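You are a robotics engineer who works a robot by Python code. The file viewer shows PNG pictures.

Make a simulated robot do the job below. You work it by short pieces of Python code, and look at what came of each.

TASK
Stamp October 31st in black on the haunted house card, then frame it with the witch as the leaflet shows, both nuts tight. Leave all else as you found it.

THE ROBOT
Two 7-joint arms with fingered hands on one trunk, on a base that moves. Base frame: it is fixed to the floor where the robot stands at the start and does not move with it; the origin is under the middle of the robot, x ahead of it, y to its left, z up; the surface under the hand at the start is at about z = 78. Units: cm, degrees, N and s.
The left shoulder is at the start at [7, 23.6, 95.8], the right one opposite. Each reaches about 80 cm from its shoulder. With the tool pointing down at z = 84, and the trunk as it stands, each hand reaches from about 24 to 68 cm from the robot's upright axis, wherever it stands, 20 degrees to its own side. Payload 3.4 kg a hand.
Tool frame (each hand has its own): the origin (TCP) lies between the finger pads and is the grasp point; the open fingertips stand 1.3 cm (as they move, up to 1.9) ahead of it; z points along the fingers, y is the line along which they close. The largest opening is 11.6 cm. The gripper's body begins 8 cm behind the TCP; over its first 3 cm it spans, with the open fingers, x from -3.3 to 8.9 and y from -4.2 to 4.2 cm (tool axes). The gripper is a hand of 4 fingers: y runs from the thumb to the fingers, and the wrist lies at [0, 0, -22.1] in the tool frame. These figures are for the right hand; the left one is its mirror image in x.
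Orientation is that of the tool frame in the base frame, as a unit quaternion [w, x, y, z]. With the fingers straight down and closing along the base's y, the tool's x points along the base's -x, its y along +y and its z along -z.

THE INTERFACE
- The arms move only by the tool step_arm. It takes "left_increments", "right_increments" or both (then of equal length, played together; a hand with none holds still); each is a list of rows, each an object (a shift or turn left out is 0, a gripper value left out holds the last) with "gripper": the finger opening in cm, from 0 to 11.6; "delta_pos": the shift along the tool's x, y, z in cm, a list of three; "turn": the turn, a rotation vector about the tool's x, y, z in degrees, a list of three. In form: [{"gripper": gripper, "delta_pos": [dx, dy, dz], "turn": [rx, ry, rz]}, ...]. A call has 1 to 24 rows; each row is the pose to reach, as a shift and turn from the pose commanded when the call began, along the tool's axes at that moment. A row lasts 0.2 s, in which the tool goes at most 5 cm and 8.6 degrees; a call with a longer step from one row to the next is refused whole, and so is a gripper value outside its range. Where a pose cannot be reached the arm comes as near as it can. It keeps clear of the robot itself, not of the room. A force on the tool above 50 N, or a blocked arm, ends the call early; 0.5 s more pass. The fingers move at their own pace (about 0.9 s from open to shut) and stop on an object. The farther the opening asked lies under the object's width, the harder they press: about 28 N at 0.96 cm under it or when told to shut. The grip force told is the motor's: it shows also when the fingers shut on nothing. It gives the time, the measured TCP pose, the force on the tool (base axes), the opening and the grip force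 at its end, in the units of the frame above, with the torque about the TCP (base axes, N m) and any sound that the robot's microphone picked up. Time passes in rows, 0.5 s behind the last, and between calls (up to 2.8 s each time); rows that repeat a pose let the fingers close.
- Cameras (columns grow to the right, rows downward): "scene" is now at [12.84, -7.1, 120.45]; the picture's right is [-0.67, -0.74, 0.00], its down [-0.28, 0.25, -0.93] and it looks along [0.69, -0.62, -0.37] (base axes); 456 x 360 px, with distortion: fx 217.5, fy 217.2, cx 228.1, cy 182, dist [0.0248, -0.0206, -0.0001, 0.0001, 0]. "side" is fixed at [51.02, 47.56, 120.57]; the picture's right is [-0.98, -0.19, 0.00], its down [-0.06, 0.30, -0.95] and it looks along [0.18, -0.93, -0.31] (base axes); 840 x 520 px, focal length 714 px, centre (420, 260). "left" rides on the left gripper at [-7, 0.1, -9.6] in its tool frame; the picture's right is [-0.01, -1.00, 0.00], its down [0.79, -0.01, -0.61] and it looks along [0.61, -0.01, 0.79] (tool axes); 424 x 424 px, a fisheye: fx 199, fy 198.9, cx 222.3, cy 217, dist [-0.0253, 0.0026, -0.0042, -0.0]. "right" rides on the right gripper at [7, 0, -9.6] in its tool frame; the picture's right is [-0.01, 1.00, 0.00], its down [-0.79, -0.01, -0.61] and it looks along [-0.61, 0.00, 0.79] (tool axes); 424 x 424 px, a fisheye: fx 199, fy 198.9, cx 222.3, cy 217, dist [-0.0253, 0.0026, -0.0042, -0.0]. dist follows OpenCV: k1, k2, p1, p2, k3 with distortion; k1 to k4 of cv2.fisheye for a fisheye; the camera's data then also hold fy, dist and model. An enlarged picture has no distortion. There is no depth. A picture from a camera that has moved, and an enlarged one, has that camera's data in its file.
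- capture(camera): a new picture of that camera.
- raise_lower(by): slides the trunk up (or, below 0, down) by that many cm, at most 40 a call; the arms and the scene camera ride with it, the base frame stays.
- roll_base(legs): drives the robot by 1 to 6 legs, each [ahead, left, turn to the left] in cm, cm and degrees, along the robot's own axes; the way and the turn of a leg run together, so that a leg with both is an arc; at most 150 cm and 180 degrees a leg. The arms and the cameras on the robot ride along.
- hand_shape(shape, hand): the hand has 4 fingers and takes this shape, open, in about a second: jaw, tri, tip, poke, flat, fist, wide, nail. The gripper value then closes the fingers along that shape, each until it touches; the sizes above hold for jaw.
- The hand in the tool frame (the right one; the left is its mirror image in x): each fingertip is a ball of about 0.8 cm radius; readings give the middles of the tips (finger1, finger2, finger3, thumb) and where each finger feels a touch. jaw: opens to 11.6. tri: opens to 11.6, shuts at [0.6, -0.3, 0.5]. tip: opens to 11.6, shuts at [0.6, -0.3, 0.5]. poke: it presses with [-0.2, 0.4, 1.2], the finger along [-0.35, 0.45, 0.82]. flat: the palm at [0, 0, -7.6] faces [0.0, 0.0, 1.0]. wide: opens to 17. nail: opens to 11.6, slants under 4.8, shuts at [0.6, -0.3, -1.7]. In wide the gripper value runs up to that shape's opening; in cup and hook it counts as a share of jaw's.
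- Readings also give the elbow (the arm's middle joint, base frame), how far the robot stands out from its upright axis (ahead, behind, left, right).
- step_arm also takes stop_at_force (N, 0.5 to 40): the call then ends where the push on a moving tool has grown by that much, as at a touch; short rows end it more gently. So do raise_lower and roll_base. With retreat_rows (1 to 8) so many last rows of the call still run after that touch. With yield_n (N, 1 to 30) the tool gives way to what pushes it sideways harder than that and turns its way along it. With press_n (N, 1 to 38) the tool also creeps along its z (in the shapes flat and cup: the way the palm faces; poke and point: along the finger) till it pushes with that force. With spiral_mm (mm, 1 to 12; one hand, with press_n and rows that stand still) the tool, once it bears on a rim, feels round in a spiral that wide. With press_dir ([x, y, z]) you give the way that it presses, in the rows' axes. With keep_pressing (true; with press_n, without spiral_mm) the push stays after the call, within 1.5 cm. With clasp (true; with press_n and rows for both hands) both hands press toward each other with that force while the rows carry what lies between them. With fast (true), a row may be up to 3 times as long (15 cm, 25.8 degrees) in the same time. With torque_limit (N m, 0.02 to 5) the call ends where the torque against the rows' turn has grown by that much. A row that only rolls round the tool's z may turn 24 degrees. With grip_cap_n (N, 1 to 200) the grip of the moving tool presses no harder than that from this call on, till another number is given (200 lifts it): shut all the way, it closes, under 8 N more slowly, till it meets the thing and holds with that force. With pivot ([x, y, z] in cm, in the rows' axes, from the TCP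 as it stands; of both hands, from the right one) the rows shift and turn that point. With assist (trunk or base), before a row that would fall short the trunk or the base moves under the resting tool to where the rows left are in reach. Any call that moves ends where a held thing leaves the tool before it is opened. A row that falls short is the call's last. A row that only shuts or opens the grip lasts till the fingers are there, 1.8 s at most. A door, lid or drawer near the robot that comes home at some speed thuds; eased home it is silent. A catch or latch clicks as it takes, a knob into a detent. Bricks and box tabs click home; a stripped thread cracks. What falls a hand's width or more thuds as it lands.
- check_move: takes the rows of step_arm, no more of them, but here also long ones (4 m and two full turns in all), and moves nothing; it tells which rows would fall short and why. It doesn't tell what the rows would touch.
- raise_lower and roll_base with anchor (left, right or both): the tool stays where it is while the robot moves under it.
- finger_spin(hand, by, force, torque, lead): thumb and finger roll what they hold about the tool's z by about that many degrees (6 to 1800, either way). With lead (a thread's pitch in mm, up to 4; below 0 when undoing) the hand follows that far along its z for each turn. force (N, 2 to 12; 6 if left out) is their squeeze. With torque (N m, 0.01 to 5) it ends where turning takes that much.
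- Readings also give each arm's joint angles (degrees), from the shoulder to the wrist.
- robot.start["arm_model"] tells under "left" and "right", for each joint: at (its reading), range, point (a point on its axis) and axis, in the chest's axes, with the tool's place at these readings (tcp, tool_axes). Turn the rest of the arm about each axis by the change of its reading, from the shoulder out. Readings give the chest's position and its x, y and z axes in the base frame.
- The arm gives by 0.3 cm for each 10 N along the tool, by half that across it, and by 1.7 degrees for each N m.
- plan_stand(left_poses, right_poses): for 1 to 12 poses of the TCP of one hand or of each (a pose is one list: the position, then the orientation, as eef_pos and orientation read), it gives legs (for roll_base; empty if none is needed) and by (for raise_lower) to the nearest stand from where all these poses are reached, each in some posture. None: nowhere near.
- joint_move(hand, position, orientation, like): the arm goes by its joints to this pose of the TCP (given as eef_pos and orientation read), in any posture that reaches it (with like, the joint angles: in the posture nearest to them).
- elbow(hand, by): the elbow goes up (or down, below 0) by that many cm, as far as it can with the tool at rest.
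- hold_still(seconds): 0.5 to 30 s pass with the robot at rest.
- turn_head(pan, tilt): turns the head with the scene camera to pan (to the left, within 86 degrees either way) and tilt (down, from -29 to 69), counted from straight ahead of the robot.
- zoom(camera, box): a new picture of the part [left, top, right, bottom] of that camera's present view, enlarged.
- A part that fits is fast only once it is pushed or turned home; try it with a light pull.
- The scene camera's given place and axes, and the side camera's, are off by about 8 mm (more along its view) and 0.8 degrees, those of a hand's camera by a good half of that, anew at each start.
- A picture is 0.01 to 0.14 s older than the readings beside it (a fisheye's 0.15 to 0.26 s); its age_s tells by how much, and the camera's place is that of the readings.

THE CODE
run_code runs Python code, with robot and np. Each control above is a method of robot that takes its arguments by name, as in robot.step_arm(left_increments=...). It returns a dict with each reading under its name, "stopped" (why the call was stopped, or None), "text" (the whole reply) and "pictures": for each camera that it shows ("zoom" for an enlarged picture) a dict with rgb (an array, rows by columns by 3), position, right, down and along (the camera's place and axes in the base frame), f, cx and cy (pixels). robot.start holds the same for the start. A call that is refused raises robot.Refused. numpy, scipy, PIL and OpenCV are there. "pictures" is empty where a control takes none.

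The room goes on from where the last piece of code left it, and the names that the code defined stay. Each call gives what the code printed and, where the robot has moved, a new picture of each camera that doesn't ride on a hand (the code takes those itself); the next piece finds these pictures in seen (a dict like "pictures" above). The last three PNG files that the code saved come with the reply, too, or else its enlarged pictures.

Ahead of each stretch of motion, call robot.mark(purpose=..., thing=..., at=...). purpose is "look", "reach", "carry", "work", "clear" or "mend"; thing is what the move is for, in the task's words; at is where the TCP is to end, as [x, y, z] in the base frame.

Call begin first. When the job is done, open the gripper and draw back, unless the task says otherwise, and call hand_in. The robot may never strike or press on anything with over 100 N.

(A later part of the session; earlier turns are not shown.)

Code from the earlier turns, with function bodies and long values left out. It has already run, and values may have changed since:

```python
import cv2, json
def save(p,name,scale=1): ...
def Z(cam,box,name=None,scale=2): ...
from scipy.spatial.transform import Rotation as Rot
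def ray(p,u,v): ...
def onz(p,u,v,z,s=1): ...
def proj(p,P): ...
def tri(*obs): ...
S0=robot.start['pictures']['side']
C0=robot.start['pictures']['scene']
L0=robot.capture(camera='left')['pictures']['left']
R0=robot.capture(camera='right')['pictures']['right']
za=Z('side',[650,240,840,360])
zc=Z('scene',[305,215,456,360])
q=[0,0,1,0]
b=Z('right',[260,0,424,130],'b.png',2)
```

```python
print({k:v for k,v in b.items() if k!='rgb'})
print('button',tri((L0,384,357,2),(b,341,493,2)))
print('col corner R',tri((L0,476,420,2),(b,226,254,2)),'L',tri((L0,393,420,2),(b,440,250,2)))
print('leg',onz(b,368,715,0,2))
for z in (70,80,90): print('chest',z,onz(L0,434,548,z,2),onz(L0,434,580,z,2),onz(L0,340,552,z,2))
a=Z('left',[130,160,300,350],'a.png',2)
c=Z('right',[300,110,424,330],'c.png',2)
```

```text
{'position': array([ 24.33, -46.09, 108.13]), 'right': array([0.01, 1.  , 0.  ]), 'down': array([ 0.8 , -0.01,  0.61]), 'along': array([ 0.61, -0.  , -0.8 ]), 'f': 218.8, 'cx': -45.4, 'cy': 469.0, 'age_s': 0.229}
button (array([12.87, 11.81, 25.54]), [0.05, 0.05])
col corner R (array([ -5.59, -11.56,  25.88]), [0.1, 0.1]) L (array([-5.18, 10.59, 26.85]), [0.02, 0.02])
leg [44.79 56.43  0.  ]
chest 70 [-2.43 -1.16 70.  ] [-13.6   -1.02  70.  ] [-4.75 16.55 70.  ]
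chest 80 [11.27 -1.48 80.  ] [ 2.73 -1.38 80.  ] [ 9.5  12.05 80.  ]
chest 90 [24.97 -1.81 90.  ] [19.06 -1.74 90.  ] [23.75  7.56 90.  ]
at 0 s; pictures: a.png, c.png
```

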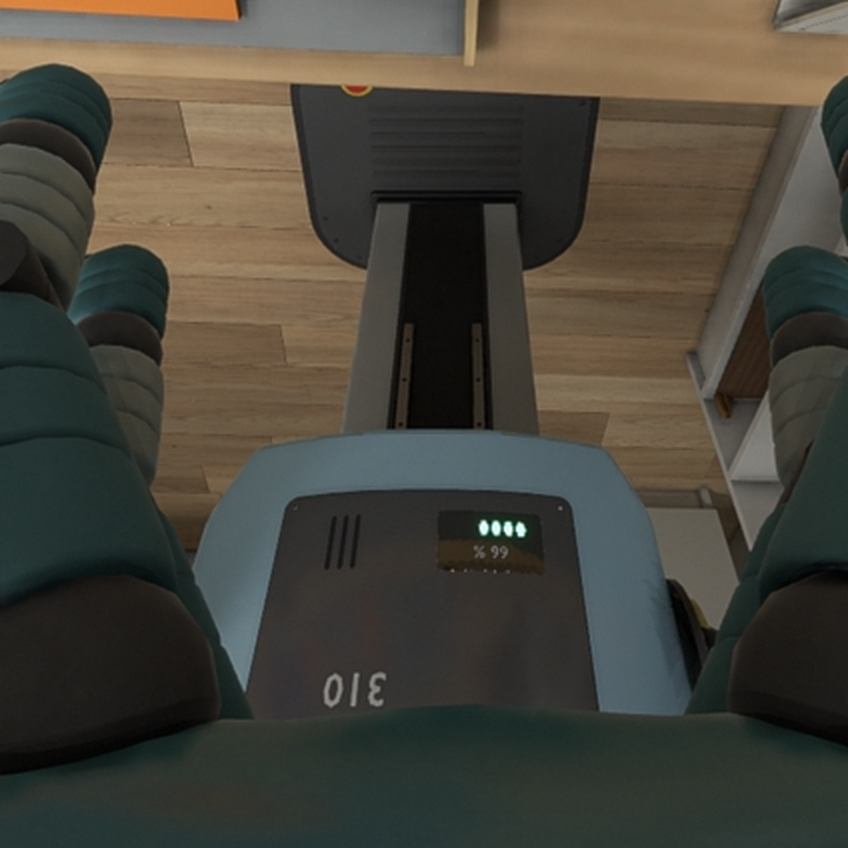

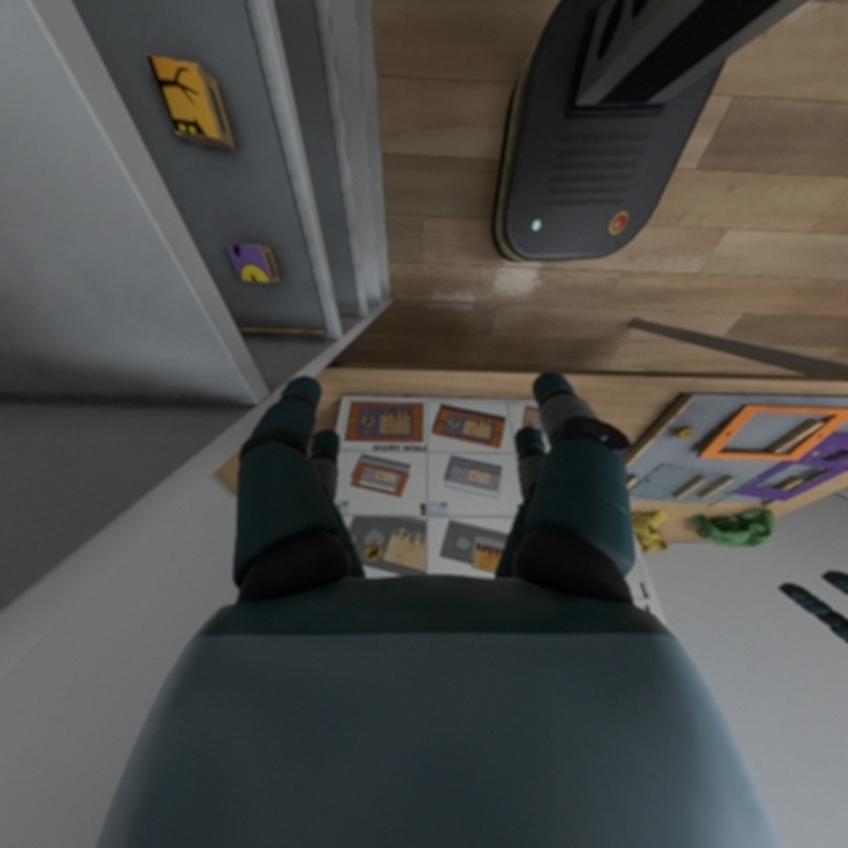

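```python
from scipy.optimize import least_squares
AM=robot.start['arm_model']
def fk(hand,q):
    m=AM[hand]; R=np.eye(3); t=np.zeros(3); pts=[]
    for i in range(7):
        p=np.array(m['point'][i]); ax=np.array(m['axis'][i]); ax=ax/np.linalg.norm(ax)
        pts.append(R@p+t)
        Ri=Rot.from_rotvec(ax*np.radians(q[i]-m['at'][i])).as_matrix()
        t=R@(p-Ri@p)+t; R=R@Ri
    return R@np.array(m['tcp'])+t, R@np.array(m['tool_axes']).T, np.array(pts)
def Rdown(psi): 
    return Rot.from_euler('z',psi,degrees=True).as_matrix()@np.diag([-1.,1,-1])
def quat(R):
    x,y,z,w=Rot.from_matrix(R).as_quat(); return [float(w),float(x),float(y),float(z)]
def Rq(q): return Rot.from_quat([q[1],q[2],q[3],q[0]]).as_matrix()
def ik(hand,P,R,chest,q0,elb=None,w=0.02,Rc=np.eye(3)):
    lo,hi=np.array(AM[hand]['range']).T
    def f(q):
        p,Rm,pts=fk(hand,q); p=Rc@p+chest; Rm=Rc@Rm
        e=[p-P,Rot.from_matrix(Rm@R.T).as_rotvec()*30]
        if elb is not None: e.append(w*(Rc@pts[3]+chest-elb))
        else: e.append(0.001*(q-q0))
        return np.concatenate(e)
    s=least_squares(f,np.clip(q0,lo+1.01,hi-1.01),bounds=(lo+1,hi-1)); p,Rm,pts=fk(hand,s.x)
    return s.x,np.linalg.norm(s.fun[:6]),(Rc@pts.T).T+chest
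def segdist(a,b,c,d):
    t=np.linspace(0,1,40)[:,None]; A=a+(b-a)*t; B=c+(d-c)*t
    return np.min(np.linalg.norm(A[:,None]-B[None],axis=2))
LT0=np.array([58.3,-19.4,104.5]); LT1=np.array([56.6,-62,104.5])
def clear(pts): return min(segdist(pts[3],pts[5],LT0,LT1),segdist(pts[1],pts[3],LT0,LT1))
chest=np.array([36,-19,95.8+32])
qr=np.array(AM['right']['at']); ql=np.array(AM['left']['at'])
for n,P,psi in [('hover',[76,-58,114],0),('stamp',[81,-65,81.5],-30),('stamp',[81,-65,81.5],60),('pad',[88,-55.6,83.5],0),('card',[73,-58,80.5],0),('card',[73,-58,80.5],90),('card',[73,-58,80.5],-90),('base',[73,-24,80.5],0),('base',[73,-24,80.5],90)]:
    for elb in ([55,-70,135],[55,-75,120]):
        q,e,pts=ik('right',np.array(P),Rdown(psi),chest,np.array([80,40,30,60,0,70,0.]),np.array(elb))
        print(n,psi,q.round(),round(e,2),pts[3].round(),round(clear(pts),1))
for n,P,psi in [('mat',[58,38,81],0),('mat',[58,38,81],180),('pane',[64,15,81],90),('pane',[64,15,81],-90),('frame',[49,18,81],90),('frame',[49,18,81],-90),('nut',[48.7,1.8,79.5],180),('nut',[46.5,36.5,79.5],180),('base',[73,-26,80.5],90),('base',[73,-26,80.5],-90),('stud',[73,-35,82],180),('stud',[73,-35,82],90)]:
    best=None
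    for j7 in (-120,0,120):
        q,e,pts=ik('left',np.array(P),Rdown(psi),chest,np.array([60,40,-30,60,0,70,j7]),np.array([55,30,130]))
        if best is None or e<best[1]-.01: best=(q,e,pts)
    q,e,pts=best
    print(n,psi,q.round(),round(e,2),pts[3].round(),round(clear(pts),1))
```

```text
hover 0 [ 81. -22.  66. 104.  93. 114.  11.] 3.36 [ 69. -35. 125.] 21.6
hover 0 [ 81. -22.  66. 104.  93. 114.  11.] 3.36 [ 69. -35. 125.] 21.5
stamp -30 [ 91.   8. 146.  70.  61.  39.  56.] 0.01 [ 70. -48. 126.] 21.3
stamp -30 [ 91.   8. 146.  70.  61.  39.  56.] 0.01 [ 70. -48. 126.] 21.3
stamp 60 [ 91.   8. 146.  70.  61.  39. -34.] 0.01 [ 70. -48. 126.] 21.3
stamp 60 [ 91.   8. 146.  70.  61.  39. -34.] 0.01 [ 70. -48. 126.] 21.3
pad 0 [ 92.  -4. 146.  64.  55.  44.  47.] 0.01 [ 70. -42. 126.] 22.6
pad 0 [ 34.  -1.  30.  64. 163.  93.  64.] 0.01 [ 60. -43. 107.] 3.5
card 0 [ 95.  -7. 146.  98.  93.  35.  -0.] 0.01 [ 70. -41. 128.] 15.8
card 0 [ 95.  -7. 146.  98.  93.  35.  -0.] 0.02 [ 70. -41. 128.] 15.8
card 90 [ 95.  -7. 146.  98.  93.  35. -90.] 0.01 [ 70. -41. 128.] 15.8
card 90 [ 95.  -7. 146.  98.  93.  35. -90.] 0.02 [ 70. -41. 128.] 15.8
card -90 [ 95.  -7. 146.  98.  93.  35.  90.] 0.01 [ 70. -41. 128.] 15.8
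card -90 [ 95.  -7. 146.  98.  93.  35.  90.] 0.02 [ 70. -41. 128.] 15.8
base 0 [ 55. -22. 146.   3.  24.  68. 113.] 12.53 [ 63. -34. 111.] 8.3
base 0 [ 55. -22. 146.   3.  24.  68. 113.] 12.53 [ 63. -34. 111.] 8.3
base 90 [ -3. -17. -19.  94. 163.  97.  17.] 0.01 [ 44. -34. 102.] 2.3
base 90 [ -3. -17. -19.  94. 163.  97.  17.] 0.01 [ 44. -34. 102.] 2.3
mat 0 [ -58.  120.  -30.   93.    8.   13. -162.] 0.0 [ 55.  29. 132.] 37.0
mat 180 [ -60.  122.  -30.   93. -163.  -13. -169.] 0.0 [ 55.  29. 132.] 37.0
pane 90 [  92.   76. -146.  120. -124.   45.   58.] 0.0 [ 51.  31. 126.] 34.9
pane -90 [  92.   76. -146.  120. -124.   45. -122.] 0.0 [ 51.  31. 126.] 34.9
frame 90 [-63. 119. -24. 132.  -1. -30. -64.] 0.0 [ 55.  29. 131.] 37.0
frame -90 [-63. 119. -24. 132.  -1. -30. 116.] 0.0 [ 55.  29. 131.] 37.0
nut 180 [  66.   52. -146.  136. -163.   62. -157.] 0.21 [ 58.  25. 118.] 23.3
nut 180 [-65. 118. -41. 101.  86.  18. -64.] 0.0 [ 54.  30. 130.] 37.0
base 90 [  63.   -1. -107.   73.   67.  -69.  -97.] 0.02 [ 67.   1. 115.] 13.0
base -90 [  63.   -1. -106.   73. -113.   69.  -97.] 0.02 [ 67.   1. 115.] 13.0
stud 180 [  59.  -22. -103.   47.   69.  -71.  -14.] 0.03 [ 63.  -8. 115.] 10.9
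stud 90 [  59.  -22. -103.   47.   69.  -71. -104.] 0.03 [ 63.  -8. 115.] 10.9
at 0 s; pictures: none, as the robot has not moved
```

```python
def sweep(hand,P,R,chest,step=15,Rc=np.eye(3),show=True):
    m=AM[hand]; S=Rc@np.array(m['point'][1])+chest; W=np.array(P)-R[:,2]*22.1
    l1=np.linalg.norm(np.array(m['point'][3])-m['point'][1]); l2=np.linalg.norm(np.array(m['point'][5])-m['point'][3])
    d=np.linalg.norm(W-S); u=(W-S)/d; a=(l1*l1-l2*l2+d*d)/(2*d); r=np.sqrt(max(l1*l1-a*a,0))
    up=np.array([0,0,1.])-u*u[2]; up/=np.linalg.norm(up); out=np.cross(u,up)*(1 if hand=='right' else -1)
    sg=1 if hand=='right' else -1; res=[]
    for sw in range(15,136,step):
        E=S+u*a+r*(up*np.cos(np.radians(sw))+out*np.sin(np.radians(sw)))
        best=None
        for j7 in (0,120,-120):
            q,e,pts=ik(hand,np.array(P,float),R,chest,np.array([80,30,sg*100,70,sg*50,70,j7]),E,w=0.3,Rc=Rc)
            e2=e+np.linalg.norm(pts[3]-E)*0.3
            if best is None or e2<best[3]-.01: best=(q,e,pts,e2)
            if e2<0.5: break
        q,e,pts,e2=best; res.append((sw,q,e,pts))
        if show: print('   ',sw,q.round(),round(e,2),pts[3].round(),E.round(),round(clear(pts),1))
    return res
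import time; t=time.time()
for n,P,psi in [('hover',[78,-58,112],0),('pad',[88,-55.6,83.5],0),('card',[73,-58,80.5],0),('base',[73,-24,80.5],0)]:
    print(n); sweep('right',P,Rdown(psi),chest,30)
print(time.time()-t)
```

```text
hover
    15 [151.  -3. 146. 106.  24.  53.  45.] 1.53 [ 58. -43. 151.] [ 53. -53. 151.] 27.5
    45 [152.   1. 146. 106.  22.  53.  45.] 2.55 [ 58. -44. 151.] [ 50. -62. 146.] 27.5
    75 [151.   2. 146. 104.  22.  54.  45.] 3.11 [ 58. -45. 151.] [ 49. -68. 136.] 27.5
    105 [149.   2. 146. 102.  22.  55.  45.] 3.17 [ 59. -45. 150.] [ 51. -69. 125.] 27.5
    135 [ 73. -22.  62. 102. 102. 114.  17.] 2.89 [ 68. -35. 121.] [ 54. -64. 116.] 19.1
pad
    15 [ 91.  -2. 146.  61.  54.  45.  47.] 0.87 [ 70. -43. 126.] [ 68. -53. 129.] 22.4
    45 [ 89.  -0. 146.  57.  52.  47.  49.] 1.52 [ 70. -44. 125.] [ 65. -58. 126.] 21.9
    75 [ 87.   1. 146.  51.  50.  50.  52.] 2.32 [ 70. -45. 124.] [ 62. -61. 120.] 21.1
    105 [ 65.  14. 114.   3.  75.  70.  71.] 4.82 [ 66. -52. 116.] [ 59. -60. 114.] 14.2
    135 [ 36.   0.  29.  60. 163.  93.  65.] 0.88 [ 61. -44. 107.] [ 58. -56. 109.] 4.5
card
    15 [ 95.  -2. 146.  96.  89.  36.  -0.] 1.84 [ 70. -43. 128.] [ 64. -59. 132.] 16.0
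    45 [ 94.  -0. 146.  94.  88.  37.  -0.] 2.47 [ 70. -44. 128.] [ 57. -66. 128.] 16.0
    75 [ 93.   1. 146.  92.  87.  37.   0.] 2.8 [ 70. -44. 127.] [ 50. -68. 121.] 16.0
    105 [ 92.  -0. 146.  91.  88.  37.   1.] 2.89 [ 70. -44. 126.] [ 45. -65. 112.] 16.0
    135 [ 11. -10.  39.  95. 163.  98.  50.] 1.39 [ 50. -39. 102.] [ 43. -58. 105.] 2.7
base
    15 [ 56. -22. 146.   3.  25.  70. 113.] 12.57 [ 63. -34. 111.] [ 68. -33. 131.] 8.8
    45 [ 53. -22.   5.   3. 163.  72. 114.] 12.42 [ 65. -32. 115.] [ 70. -42. 127.] 12.4
    75 [ 52. -22.  14.   3. 154.  71. 114.] 12.45 [ 65. -33. 114.] [ 69. -48. 120.] 12.2
    105 [ 54. -22. 106.   3.  64.  69. 111.] 12.66 [ 64. -35. 112.] [ 64. -51. 112.] 9.5
    135 [ 55. -22. 146.   3.  24.  68. 113.] 12.54 [ 63. -34. 111.] [ 57. -50. 105.] 8.1
4.329877853393555
at 0 s; pictures: none, as the robot has not moved
```

```python
def sweep(hand,P,R,chest,step=15,Rc=np.eye(3),show=True,sws=None):
    m=AM[hand]; S=Rc@np.array(m['point'][1])+chest; W=np.array(P)-R[:,2]*22.1
    l1=np.linalg.norm(np.array(m['point'][3])-m['point'][1]); l2=np.linalg.norm(np.array(m['point'][5])-m['point'][3])
    d=np.linalg.norm(W-S); u=(W-S)/d; a=(l1*l1-l2*l2+d*d)/(2*d); r=np.sqrt(max(l1*l1-a*a,0))
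    up=np.array([0,0,1.])-u*u[2]; up/=np.linalg.norm(up); out=np.cross(u,up)*(1 if hand=='right' else -1)
    res=[]
    for sw in (sws or range(30,136,step)):
        E=S+u*a+r*(up*np.cos(np.radians(sw))+out*np.sin(np.radians(sw)))
        best=None
        for j7 in (0,120,-120):
            q,e,pts=ik(hand,np.array(P,float),R,chest,np.array([80,30,-100,70,-60,70,j7]),E,w=0.05,Rc=Rc)
            e2=e+np.linalg.norm(pts[3]-E)*0.1
            if best is None or e2<best[3]-.01: best=(q,e,pts,e2)
            if e2<0.3: break
        q,e,pts,e2=best; res.append((sw,q,e,pts))
        if show: print('   ',sw,q.round(),round(e,2),pts[3].round(),round(clear(pts),1))
    return res
for n,P,psi in [('hover',[78,-58,112],0),('pad',[88,-55.6,83.5],0),('card',[73,-58,80.5],0),('base',[73,-24,80.5],0)]:
    print(n); sweep('right',P,Rdown(psi),chest,30)
for n,P,psi in [('mat',[58,38,81],0),('pane',[64,15,81],90),('frame',[49,18,81],90),('nut',[48.7,1.8,79.5],180),('nut',[46.5,36.5,79.5],180),('base',[73,-26,80.5],90),('stud',[73,-35,82],180)]:
    print(n); sweep('left',P,Rdown(psi),chest,30)
```

```text
hover
    30 [ 149.   74. -146.  107.  -76.   88.  115.] 0.07 [ 49. -68. 134.] 27.5
    60 [ 149.   74. -146.  107.  -76.   88.  115.] 0.03 [ 49. -68. 134.] 27.5
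    90 [ 119.   80. -111.  107.  -83.   96.  117.] 0.0 [ 50. -69. 131.] 26.8
    120 [ 43.  70. -23. 107. -98. 114. 116.] 0.01 [ 52. -68. 122.] 19.2
pad
    30 [  92.   37. -146.   64.  -56.   44.  101.] 0.0 [ 66. -58. 126.] 22.1
    60 [  81.   45. -122.   64.  -77.   53.  107.] 0.0 [ 63. -60. 123.] 19.2
    90 [  58.   48.  -80.   64. -103.   68.  106.] 0.0 [ 60. -61. 117.] 13.4
    120 [  38.   40.  -41.   64. -128.   82.  100.] 0.0 [ 58. -58. 112.] 7.3
card
    30 [  95.   64. -146.   98.  -96.   38.  125.] 0.02 [ 56. -66. 127.] 12.3
    60 [  81.   70. -127.   98. -102.   45.  124.] 0.0 [ 54. -67. 124.] 11.1
    90 [  12.   68.  -43.   98. -118.   65.  115.] 0.0 [ 47. -67. 116.] 6.2
    120 [  -7.   46.   -8.   98. -136.   83.  102.] 0.0 [ 43. -62. 109.] 1.4
base
    30 [  95.    1. -146.   97.  -96.   34. -171.] 1.29 [ 70. -41. 128.] 13.4
    60 [  65.   23. -108.   94. -117.   66.  171.] 0.09 [ 66. -50. 116.] 13.1
    90 [  65.   23. -107.   94. -117.   67.  171.] 0.0 [ 66. -51. 116.] 12.9
    120 [  41.   24.  -80.   94. -135.   82.  159.] 0.0 [ 60. -51. 109.] 5.3
mat
    30 [ -11.  100.  -54.   93.  -72.   26. -103.] 0.0 [ 45.  32. 130.] 37.0
    60 [ 100.  107. -144.   93.  -97.   46. -100.] 0.0 [ 37.  31. 124.] 37.0
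    90 [ 105.  109. -146.   93.  -99.   49. -100.] 0.06 [ 36.  31. 124.] 37.0
    120 [ 105.  109. -146.   93.  -99.   49. -100.] 0.11 [ 36.  31. 123.] 37.0
pane
    30 [  92.   76. -146.  120. -124.   45.   58.] 0.05 [ 51.  31. 126.] 34.9
    60 [  89.   77. -143.  120. -124.   46.   57.] 0.0 [ 51.  31. 125.] 34.9
    90 [ -21.   70.  -21.  120. -131.   66.   39.] 0.0 [ 42.  30. 117.] 34.9
    120 [ -30.   44.   -0.  120. -143.   83.   20.] 0.0 [ 35.  24. 109.] 34.9
frame
    30 [  22.   99.  -98.  132. -155.   36.   68.] 0.0 [ 42.  32. 129.] 37.0
    60 [  77.  108. -146.  132. -148.   43.   49.] 0.03 [ 35.  31. 127.] 37.0
    90 [  77.  109. -146.  133. -147.   43.   48.] 0.09 [ 35.  31. 127.] 37.0
    120 [  77.  109. -146.  133. -147.   43.   48.] 0.12 [ 35.  31. 127.] 37.0
nut
    30 [  66.   52. -146.  136. -163.   62. -156.] 0.24 [ 59.  25. 118.] 23.2
    60 [  66.   52. -146.  136. -163.   62. -156.] 0.22 [ 58.  25. 118.] 23.2
    90 [  64.   54. -144.  136. -163.   63. -159.] 0.22 [ 58.  26. 118.] 23.3
    120 [   8.   68.  -83.  136. -163.   69.  171.] 0.88 [ 45.  29. 115.] 23.2
nut
    30 [  61.  110. -129.  101.  -91.   23.   78.] 0.0 [ 36.  31. 130.] 37.0
    60 [  96.  128. -142.  101. -107.   44.   72.] 0.0 [ 28.  27. 124.] 37.0
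    90 [ 116.  146. -139.  101. -120.   64.   61.] 0.0 [ 24.  22. 116.] 37.0
    120 [ 116.  146. -139.  101. -120.   64.   61.] 0.03 [ 24.  22. 116.] 37.0
base
    30 [  91.  -22. -146.   73.  -65.   38.   82.] 0.0 [ 68.  -7. 126.] 14.0
    60 [  82.  -13. -133.   73.  -85.   49.   86.] 0.0 [ 69.  -3. 122.] 14.0
    90 [  67.   -3. -111.   73. -108.   65.   84.] 0.0 [ 67.   1. 116.] 13.3
    120 [  48.    0.  -88.   73. -131.   80.   75.] 0.0 [ 63.   2. 110.] 11.8
stud
    30 [  61.  -22. -105.   47. -109.   70.  166.] 0.1 [ 64.  -8. 115.] 11.1
    60 [  60.  -22. -104.   47. -110.   70.  166.] 0.08 [ 64.  -8. 115.] 11.0
    90 [  59.  -22. -103.   47. -111.   71.  166.] 0.03 [ 63.  -8. 115.] 10.8
    120 [  51.  -21.  -90.   47. -127.   77.  162.] 0.0 [ 62.  -8. 113.] 9.3
at 0 s; pictures: none, as the robot has not moved
```

```python
zb=Z('side',[250,230,470,350])
ang=lambda v: np.degrees(np.arctan2(v[1],v[0]))
def quad(p,px,z,s):
    P=np.array([onz(p,u,v,z,s) for u,v in px]); 
    print(P[:,:2].round(2).tolist(),'mid',P.mean(0),'sides',[ (round(float(np.linalg.norm(P[(i+1)%len(P)]-P[i])),2),round(float(ang(P[(i+1)%len(P)]-P[i])),1)) for i in range(len(P))]); return P
quad(zb,[(591,270),(708,294),(805,254),(690,229)],81.4,1.5)
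quad(zb,[(214,421),(372,445),(504,354),(356,331)],80.5,1.5)
quad(zb,[(729,429),(1007,452),(1070,345),(809,324)],80.2,1.5)
quad(zb,[(498,465),(640,465),(654,463)],79.8,1.5)
c1=np.array([0.18,-0.19,95.78+32])
qt,e,pts=ik('right',np.array([80-36,-62+19,110.]),Rdown(-30),c1,np.array([119,80,-111,107,-83,96,140.]),np.array([55-36,-68+19,132]),w=.05)
print(qt.round(),e,pts[3])
for t in np.linspace(0,1,8):
    p,R,pts=fk('right',qr+(qt-qr)*t); print(p+c1,R[:,2],pts[3]+c1,pts[5]+c1)
qlt,e,pts=ik('left',np.array([62-36,26+19,116.]),Rdown(0),c1,np.array([100,80,-130,107,-83,96,-80.]),np.array([45-36,30+19,132]),w=.05)
print(qlt.round(),e,pts[3])
for t in np.linspace(0,1,8):
    p,R,pts=fk('left',ql+(qlt-ql)*t); print(p+c1,R[:,2],pts[3]+c1,pts[5]+c1)
```

```text
[[83.99, -64.44], [80.0, -62.95], [78.03, -67.12], [82.07, -68.84]] mid [ 81.02 -65.84  81.4 ] sides [(4.26, 159.5), (4.61, -115.2), (4.39, -23.1), (4.8, 66.5)]
[[91.4, -52.46], [86.51, -51.52], [85.13, -59.21], [89.99, -60.31]] mid [ 88.26 -55.88  80.5 ] sides [(4.97, 169.1), (7.81, -100.2), (4.98, -12.8), (7.98, 79.8)]
[[77.47, -55.28], [69.6, -54.99], [69.33, -63.85], [77.26, -64.23]] mid [ 73.41 -59.59  80.2 ] sides [(7.88, 177.9), (8.87, -91.7), (7.93, -2.7), (8.95, 88.6)]
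[[83.26, -52.44], [79.45, -53.17], [79.11, -53.38]] mid [ 80.61 -53.    79.8 ] sides [(3.88, -169.2), (0.4, -147.2), (4.25, 12.8)]
[ 132.   77. -130.   99.  -81.   90.  138.] 0.014748912013196759 [ 14.31 -49.83 131.93]
[ 31.05 -46.05 130.88] [ 0. -0. -1.] [  1.32 -40.18 149.07] [ 30.99 -45.98 153.02]
[ 28.17 -51.07 126.55] [ 0.09  0.14 -0.99] [ -2.27 -44.1  143.71] [ 26.15 -54.09 148.4 ]
[ 27.82 -52.56 120.34] [ 0.13  0.27 -0.95] [ -3.17 -47.21 137.72] [ 24.87 -58.56 141.45]
[ 29.98 -51.06 114.44] [ 0.12  0.37 -0.92] [ -1.48 -49.41 132.37] [ 27.25 -59.33 134.8 ]
[ 33.61 -47.8  110.25] [ 0.07  0.41 -0.91] [  2.19 -50.71 128.73] [ 31.99 -56.95 130.35]
[ 37.52 -44.41 108.17] [ 0.01  0.37 -0.93] [  6.79 -51.14 127.44] [ 37.22 -52.51 128.78]
[ 41.07 -42.44 108.08] [-0.02  0.22 -0.97] [ 11.19 -50.81 128.63] [ 41.47 -47.4  129.66]
[ 44.01 -43.   110.  ] [-0. -0. -1.] [ 14.31 -49.83 131.93] [ 44.02 -42.99 132.14]
[ 96. 115. -73. 128. -78. 109. -75.] 0.038389236271335635 [ -2.22  49.49 127.66]
[ 48.55  -2.32 135.1 ] [ 0. -0. -1.] [ 28.49  15.91 143.1 ] [ 48.47  -2.26 157.24]
[ 51.28   6.52 134.  ] [-0.04 -0.07 -1.  ] [ 30.43  24.41 142.12] [ 52.06   8.07 156.07]
[ 51.91  15.61 131.71] [-0.05 -0.13 -0.99] [ 29.97  32.83 139.71] [ 52.96  18.45 153.64]
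[ 50.31  24.35 128.6 ] [-0.04 -0.17 -0.99] [ 26.96  40.36 136.48] [ 51.12  28.05 150.41]
[ 46.54  32.11 125.09] [-0.01 -0.18 -0.98] [ 21.6   46.26 133.11] [ 46.81  36.04 146.88]
[ 40.88  38.38 121.61] [ 0.01 -0.15 -0.99] [ 14.41  49.95 130.22] [ 40.6   41.75 143.49]
[ 33.84  42.75 118.51] [ 0.02 -0.09 -1.  ] [  6.16  51.06 128.31] [ 33.36  44.76 140.55]
[ 26.03  45.   116.01] [-0.  0. -1.] [ -2.22  49.49 127.66] [ 26.05  44.99 138.15]
at 0 s; pictures: 026_zoom.png
```

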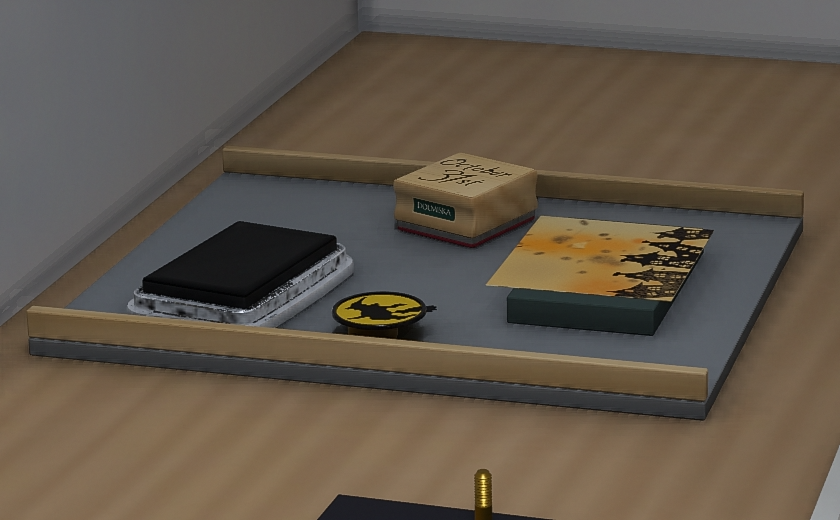

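```python
for P in ([44,-36,110],[44,-30,110],[42,-24,110],[46,-36,106]):
  for psi in (-30,60):
    for sw,qq,e,pts in sweep('right',np.array(P,float),Rdown(psi),c1,show=False,sws=[75,90,105,120]):
        ys=[];ye=[];yt=[]
        for t in np.linspace(0,1,21):
            p,R,pp=fk('right',qr+(qq-qr)*t); ys.append((pp[5]+c1)[1]); ye.append((pp[3]+c1)[1]); yt.append((p+c1)[1])
        print(P,psi,sw,qq.round(),round(e,2),pts[3].round(),round(min(ys),1),round(min(ye),1),round(min(yt),1))
```

```text
[44, -36, 110] -30 75 [ 139.   69. -140.  106.  -75.   83.  149.] 0.0 [ 16. -48. 135.] -57.9 -51.1 -50.8
[44, -36, 110] -30 90 [103.  75. -97. 106. -85.  94. 151.] 0.0 [ 17. -49. 130.] -55.8 -51.1 -50.7
[44, -36, 110] -30 105 [ 61.  71. -49. 106. -95. 106. 151.] 0.0 [ 17. -49. 124.] -51.8 -51.0 -49.4
[44, -36, 110] -30 120 [  46.   64.  -28.  106. -103.  114.  150.] 0.0 [ 18. -48. 120.] -50.0 -51.0 -48.6
[44, -36, 110] 60 75 [ 139.   69. -140.  106.  -75.   83.   59.] 0.0 [ 16. -48. 135.] -57.9 -51.1 -50.8
[44, -36, 110] 60 90 [103.  75. -97. 106. -85.  94.  61.] 0.0 [ 17. -49. 130.] -55.8 -51.1 -50.7
[44, -36, 110] 60 105 [ 61.  71. -49. 106. -95. 106.  61.] 0.0 [ 17. -49. 124.] -51.8 -51.0 -49.4
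[44, -36, 110] 60 120 [  46.   64.  -28.  106. -103.  114.   60.] 0.0 [ 18. -48. 120.] -50.0 -51.0 -48.6
[44, -30, 110] -30 75 [ 129.   64. -128.  110.  -75.   83.  160.] 0.0 [ 19. -47. 135.] -56.4 -51.1 -49.8
[44, -30, 110] -30 90 [ 99.  69. -93. 110. -85.  94. 162.] 0.0 [ 20. -48. 130.] -54.5 -51.1 -49.5
[44, -30, 110] -30 105 [ 67.  65. -56. 110. -94. 106. 162.] 0.0 [ 20. -47. 124.] -51.6 -51.1 -48.6
[44, -30, 110] -30 120 [  53.   59.  -38.  110. -101.  114.  161.] 0.0 [ 21. -46. 120.] -50.2 -51.0 -48.1
[44, -30, 110] 60 75 [ 129.   64. -128.  110.  -75.   83.   70.] 0.0 [ 19. -47. 135.] -56.4 -51.1 -49.8
[44, -30, 110] 60 90 [ 99.  69. -93. 110. -85.  94.  72.] 0.0 [ 20. -48. 130.] -54.5 -51.1 -49.5
[44, -30, 110] 60 105 [ 67.  65. -56. 110. -94. 106.  72.] 0.0 [ 20. -47. 124.] -51.6 -51.1 -48.6
[44, -30, 110] 60 120 [  53.   59.  -38.  110. -101.  114.   71.] 0.0 [ 21. -46. 120.] -50.2 -51.0 -48.1
[42, -24, 110] -30 75 [ 128.   58. -125.  117.  -74.   80.  171.] 0.02 [ 21. -46. 137.] -55.0 -51.1 -48.8
[42, -24, 110] -30 90 [ 126.   59. -124.  117.  -74.   81.  171.] 0.1 [ 21. -46. 136.] -55.0 -51.1 -48.8
[42, -24, 110] -30 105 [ 125.   59. -122.  116.  -75.   82.  171.] 0.18 [ 21. -46. 136.] -54.9 -51.1 -48.8
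[42, -24, 110] -30 120 [ 123.   60. -120.  116.  -76.   83.  171.] 0.25 [ 21. -46. 135.] -54.9 -51.1 -48.8
[42, -24, 110] 60 75 [ 124.   59. -121.  117.  -75.   82.   82.] 0.0 [ 21. -46. 136.] -54.8 -51.1 -48.8
[42, -24, 110] 60 90 [ 97.  63. -90. 117. -84.  94.  84.] 0.0 [ 22. -47. 130.] -53.1 -51.1 -48.5
[42, -24, 110] 60 105 [ 70.  59. -59. 117. -93. 106.  84.] 0.0 [ 23. -46. 124.] -50.9 -51.1 -47.8
[42, -24, 110] 60 120 [ 58.  54. -45. 117. -99. 114.  83.] 0.01 [ 23. -45. 120.] -49.8 -51.0 -47.4
[46, -36, 106] -30 75 [ 123.   67. -130.  102.  -79.   79.  149.] 0.0 [ 18. -48. 133.] -58.1 -51.1 -51.3
[46, -36, 106] -30 90 [ 90.  72. -90. 102. -90.  90. 150.] 0.0 [ 18. -49. 128.] -55.9 -51.1 -51.3
[46, -36, 106] -30 105 [  57.   67.  -50.  102. -100.  101.  149.] 0.0 [ 19. -48. 123.] -52.7 -51.0 -50.3
[46, -36, 106] -30 120 [  41.   58.  -27.  102. -111.  112.  146.] 0.0 [ 19. -46. 118.] -50.6 -51.0 -49.5
[46, -36, 106] 60 75 [ 123.   67. -130.  102.  -79.   79.   59.] 0.0 [ 18. -48. 133.] -58.1 -51.1 -51.3
[46, -36, 106] 60 90 [ 90.  72. -90. 102. -90.  90.  60.] 0.0 [ 18. -49. 128.] -55.9 -51.1 -51.3
[46, -36, 106] 60 105 [  57.   67.  -50.  102. -100.  101.   59.] 0.0 [ 19. -48. 123.] -52.7 -51.0 -50.3
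[46, -36, 106] 60 120 [  41.   58.  -27.  102. -111.  112.   56.] 0.0 [ 19. -46. 118.] -50.7 -51.0 -49.5
at 0 s; pictures: none, as the robot has not moved
```

```python
ST={}
def upd(r):
    global ST
    if 'right_eef_pos' in r: ST=r
    return r
def brief(r,hands=('left','right')):
    print('t',r.get('time'),'stopped:',r['stopped'])
    for h in hands:
        R=Rq(r[h+'_orientation']); psi=np.degrees(np.arctan2(-R[0,1],R[1,1]))
        print(h,np.array(r[h+'_eef_pos']),'psi %.2f'%psi,'z',R[:,2].round(3).tolist(),'F',r[h+'_wrist_force'],'T',r[h+'_torque'],'w',r[h+'_width'],'grip',r[h+'_finger_force'],'\n   q',r[h+'_joint angles'],'elbow',r[h+'_elbow'])
    extra=[l for l in r['text'].split('\n') if not any(l.startswith(k) for k in ('time','left_','right_','trunk tr','robot x','stands out','chest','head pan'))]
    if extra: print(extra)
robot.mark(purpose='reach',thing='October 31st stamp',at=[80,-53,111])
r=upd(robot.raise_lower(by=32)); print(r['text'])
sw,qq,e,pts=sweep('right',np.array([44,-34,111.]),Rdown(-20),np.array(r['chest position']),show=True,sws=[105])[0]
r=upd(robot.joint_move(hand='right',position=[44,-34,111],orientation=quat(Rdown(-20)),like=[float(x) for x in qq])); brief(r)
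sweep('left',np.array([34,34,119.]),Rdown(0),np.array(r['chest position']),15);
```

```text
time: 4.4
left_eef_pos: [48.85, -2.53, 134.84]
left_orientation: [-0.001, 0.0, 1.0, 0.001]
left_wrist_force: [-0.5, -0.3, 0.7]
left_torque: [-0.01, 0.04, 0.02]
left_width: 11.61
left_finger_force: 0.2
left_shape: jaw
left_fingertips: [[-1.87, 6.55, 0.5], [1.84, 6.55, 0.56], [1.84, -6.58, 0.49], [-1.97, -6.6, 0.47]]
left_joint angles: [125.3, -10.7, -90.0, 30.9, -64.8, 115.6, -42.5]
left_elbow: [28.58, 15.84, 142.83]
right_eef_pos: [31.28, -46.18, 130.5]
right_orientation: [-0.001, 0.001, 1.0, 0.0]
right_wrist_force: [0.4, 0.3, -0.1]
right_torque: [0.01, -0.02, -0.01]
right_width: 11.59
right_finger_force: 0.0
right_shape: jaw
right_fingertips: [[1.95, 6.59, 0.47], [-1.91, 6.58, 0.48], [-1.9, -6.58, 0.57], [1.83, -6.64, 0.51]]
right_joint angles: [22.1, 144.4, -17.4, 100.5, -38.9, 93.3, 82.4]
right_elbow: [1.3, -40.16, 148.83]
trunk travel left (down, up): [-78.5, 15.5]
robot x, y, heading: [0.34, -0.02, 0.1]
stands out: [58.4, 26.3, 29.5, 53.8]
chest position: [0.34, -0.26, 127.61]
chest axes: [[1.0, 0.0, -0.002], [0.0, 1.0, 0.0019], [0.002, -0.0019, 1.0]]
head pan, tilt: [-42.2, 21.7]
    105 [ 66.  69. -52. 108. -93. 107. 145.] 0.0 [ 19. -49. 125.] 31.8
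t 7.7 stopped: None
left [ 48.88  -2.46 134.99] psi -0.00 z [-0.002, 0.002, -1.0] F [0.6, 0.5, 0.1] T [-0.03, 0.01, 0.01] w 11.61 grip 0.1 
   q [125.2, -10.0, -89.9, 32.5, -64.7, 115.2, -41.8] elbow [28.48, 16.0, 143.17]
right [ 44.04 -33.94 111.01] psi -19.81 z [-0.006, 0.001, -1.0] F [0.2, 1.0, 0.4] T [-0.03, 0.02, -0.01] w 11.59 grip 0.1 
   q [62.9, 68.5, -48.6, 108.2, -94.3, 108.2, 145.3] elbow [18.73, -48.6, 124.33]
    30 [ 169.   84. -145.  125.  -70.  106.  -50.] 0.12 [ 10.  50. 132.] 69.1
    45 [ 169.   84. -145.  125.  -70.  106.  -50.] 0.09 [ 10.  50. 132.] 69.1
    60 [ 169.   84. -145.  125.  -71.  106.  -50.] 0.07 [ 10.  50. 132.] 69.1
    75 [ 169.   84. -145.  125.  -71.  106.  -50.] 0.04 [ 10.  50. 132.] 69.1
    90 [ 169.   84. -144.  125.  -71.  106.  -50.] 0.01 [ 10.  51. 132.] 69.2
    105 [ 67.  85. -39. 125. -75. 114. -47.] 0.0 [ 12.  51. 128.] 69.2
    120 [ 67.  85. -39. 125. -75. 114. -47.] 0.02 [ 12.  51. 128.] 69.2
    135 [ 67.  85. -39. 125. -75. 114. -47.] 0.03 [ 12.  51. 128.] 69.2
at 8 s; pictures: scene, side
```

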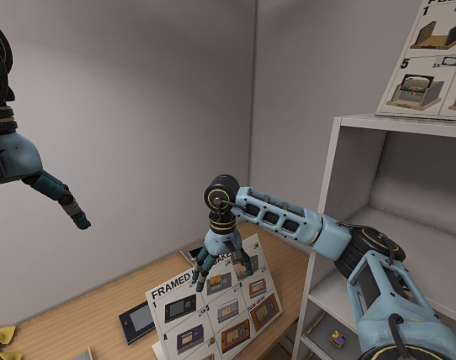

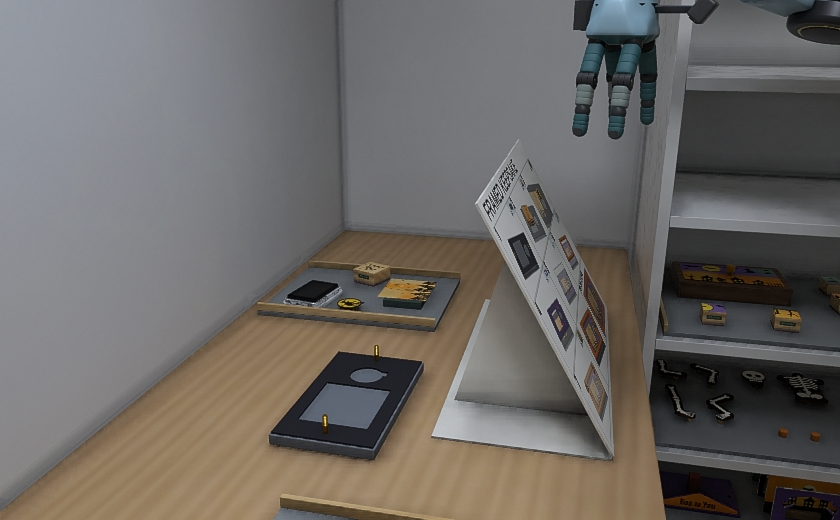

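```python
from scipy.interpolate import CubicSpline
def pose(h,r=None):
    r=r or ST; return np.array(r[h+'_eef_pos'],float),Rq(r[h+'_orientation'])
def psi_of(R): return float(np.degrees(np.arctan2(-R[0,1],R[1,1])))
def mkrows(P0,R0,poses,grips=None):
    rows=[]
    for i,(P,R) in enumerate(poses):
        row={'delta_pos':[float(x) for x in R0.T@(np.array(P)-P0)],'turn':[float(x) for x in np.degrees(Rot.from_matrix(R0.T@R).as_rotvec())]}
        if grips is not None and grips[i] is not None: row['gripper']=float(grips[i])
        rows.append(row)
    return rows
def path(P0,R0,wps,v=3.5,w=7.5,rnd=3.0,n=None):
    """wps: (P, psi) way points; corners are rounded; eased at both ends"""
    Ps=[np.array(P0,float)]+[np.array(a[0],float) for a in wps]
    p0=psi_of(R0); ps=[p0]+[a[1] for a in wps]
    off=round((ps[1]-p0)/360)*360; ps[0]+=off
    X=np.array([list(P)+[q*v/w] for P,q in zip(Ps,ps)])
    pts=[X[0]]
    for i in range(1,len(X)-1):
        a,b,c=X[i-1],X[i],X[i+1]; la=np.linalg.norm(b-a); lc=np.linalg.norm(c-b)
        A=b+(a-b)*min(rnd/la,.45); C=b+(c-b)*min(rnd/lc,.45)
        for t in np.linspace(0,1,9): pts.append((1-t)**2*A+2*t*(1-t)*b+t*t*C)
    pts.append(X[-1]); pts=np.array(pts); D=np.diff(pts,axis=0)
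    s=np.r_[0,np.cumsum(np.maximum(np.linalg.norm(D[:,:3],axis=1),np.abs(D[:,3]))+1e-9)]
    if n is None: n=max(1,int(np.ceil(s[-1]/v))+(2 if s[-1]>v else 1))
    wt=np.ones(n)
    if n>=4: wt[0]=.55; wt[-1]=.35; wt[-2]=.75
    u=np.cumsum(wt)/wt.sum(); out=[]
    tilt=Rot.from_matrix(R0@Rdown(p0).T).as_rotvec()
    for k,uu in enumerate(u):
        x=np.array([np.interp(uu*s[-1],s,pts[:,j]) for j in range(4)])
        out.append((x[:3],Rot.from_rotvec(tilt*(1-uu)).as_matrix()@Rdown(x[3]*w/v)))
    return out
def go(h,wps,grip=None,v=3.5,w=7.0,rnd=3.0,check=False,show=True,start=None,**kw):
    P0,R0=start or pose(h); ps=path(P0,R0,wps,v,w,rnd)
    assert len(ps)<=24,len(ps)
    rows=mkrows(P0,R0,ps,[grip]*len(ps))
    if check: 
        print(len(rows),robot.check_move(**{h+'_increments':rows})['text']); return
    r=upd(robot.step_arm(**{h+'_increments':rows},**kw))
    if show: brief(r,[h])
    return r
go('left',[([38,30,116],0)],check=True)
robot.mark(purpose='clear',thing='left hand, out of the way',at=[38,30,116])
r=go('left',[([38,30,116],0)],v=4.2)
robot.mark(purpose='reach',thing='October 31st stamp',at=[80,-53,111])
r=upd(robot.roll_base(legs=[[24,0,0],[11.5,-19,0]])); print(r['text'])
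```

```text
14 every row is in reach
left fingertips at the last pose, as now bent (base frame): [[39.7, 36.7, 115.4], [35.9, 36.7, 115.3], [35.9, 23.5, 115.4], [39.7, 23.5, 115.4]]
t 11.4 stopped: None
left [ 37.84  30.39 115.85] psi -0.00 z [-0.002, 0.0, -1.0] F [-0.4, 0.1, -0.2] T [0.02, -0.02, 0.02] w 11.61 grip 0.1 
   q [117.7, 77.3, -99.9, 122.4, -75.6, 101.2, -44.0] elbow [15.02, 49.6, 131.47]
["left joints allow a turn about the tool's z of: [120.0, -210.0]"]
time: 15.6
left_eef_pos: [73.28, 10.68, 115.91]
left_orientation: [0.001, 0.005, 1.0, -0.003]
left_wrist_force: [-0.1, 0.5, 0.0]
left_torque: [-0.01, -0.01, -0.04]
left_width: 11.61
left_finger_force: 0.0
left_shape: jaw
left_fingertips: [[-1.87, 6.55, 0.5], [1.84, 6.55, 0.56], [1.84, -6.58, 0.49], [-1.97, -6.6, 0.47]]
left_joint angles: [117.7, 77.5, -99.8, 122.5, -75.5, 101.0, -44.0]
left_elbow: [50.62, 30.13, 131.52]
right_eef_pos: [78.75, -53.47, 111.11]
right_orientation: [-0.001, 0.177, 0.984, -0.001]
right_wrist_force: [-0.6, -0.1, 0.6]
right_torque: [-0.03, 0.0, 0.0]
right_width: 11.59
right_finger_force: 0.0
right_shape: jaw
right_fingertips: [[1.95, 6.59, 0.47], [-1.91, 6.58, 0.48], [-1.9, -6.58, 0.57], [1.83, -6.64, 0.51]]
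right_joint angles: [64.4, 69.1, -50.5, 108.2, -93.9, 107.3, 145.2]
right_elbow: [52.93, -67.54, 124.55]
trunk travel left (down, up): [-78.6, 15.4]
robot x, y, heading: [35.37, -18.97, -0.2]
stands out: [49.1, 26.3, 56.4, 55.5]
chest position: [35.45, -19.17, 127.86]
chest axes: [[0.9999, -0.0109, -0.0019], [0.0109, 0.9999, -0.0001], [0.0019, 0.0001, 1.0]]
head pan, tilt: [-42.2, 21.7]
at 16 s; pictures: scene, side
```

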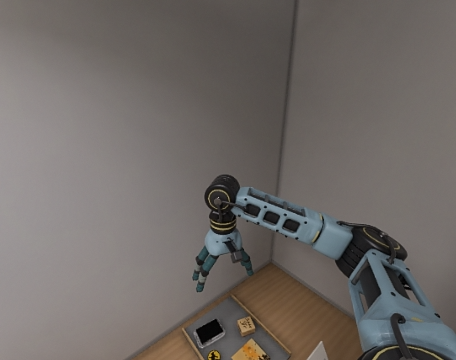

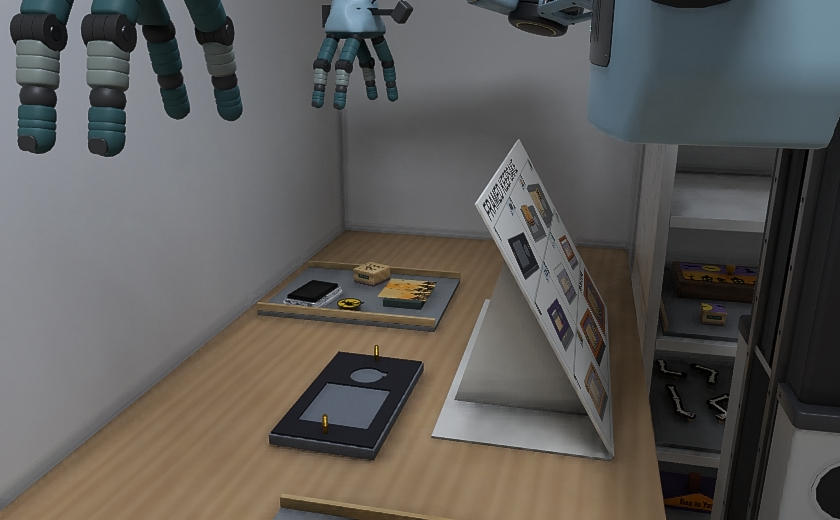

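```python
robot.mark(purpose='look',thing='stamp, ink pad, card and frame base',at=[78.75,-53.5,111.1])
r=upd(robot.turn_head(pan=-25,tilt=60)); brief(r)
def cap(c):
    return robot.capture(camera=c)['pictures'][c]
C1=cap('scene'); R1=cap('right'); L1=cap('left')
def ZP(cam,P,half,name=None,scale=2,p=None):
    """zoom about world point P; half = half width in pixels of the plain picture"""
    p=p or cap(cam); u,v=proj(p,P)[0]; H,W=p['rgb'].shape[:2]
    hv=half*H/W
    u=min(max(u,half),W-half); v=min(max(v,hv),H-hv)
    return Z(cam,[int(round(u-half)),int(round(v-hv)),int(round(u+half)),int(round(v+hv))],name,scale)
c1a=ZP('scene',[80,-60,80],42,'a.png',2.5,C1)
r1a=ZP('right',[80,-60,80],65,'b.png',2.5,R1)
c1b=ZP('scene',[73,-26,79.5],42,'c.png',2.5,C1)
```

```text
t 17.1 stopped: None
left [ 73.3   10.65 115.9 ] psi -0.57 z [0.002, -0.004, -1.0] F [0.5, 1.2, 0.5] T [0.01, 0.03, 0.0] w 11.61 grip 0.0 
   q [117.7, 77.5, -99.8, 122.6, -75.5, 101.0, -44.0] elbow [50.62, 30.13, 131.52]
right [ 78.78 -53.5  111.1 ] psi -20.51 z [-0.002, -0.002, -1.0] F [0.6, -0.6, 0.1] T [0.03, 0.01, 0.04] w 11.59 grip 0.0 
   q [64.4, 69.1, -50.5, 108.2, -93.9, 107.3, 145.3] elbow [52.93, -67.54, 124.55]
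at 17 s; pictures: scene, side, a.png, b.png, c.png
```

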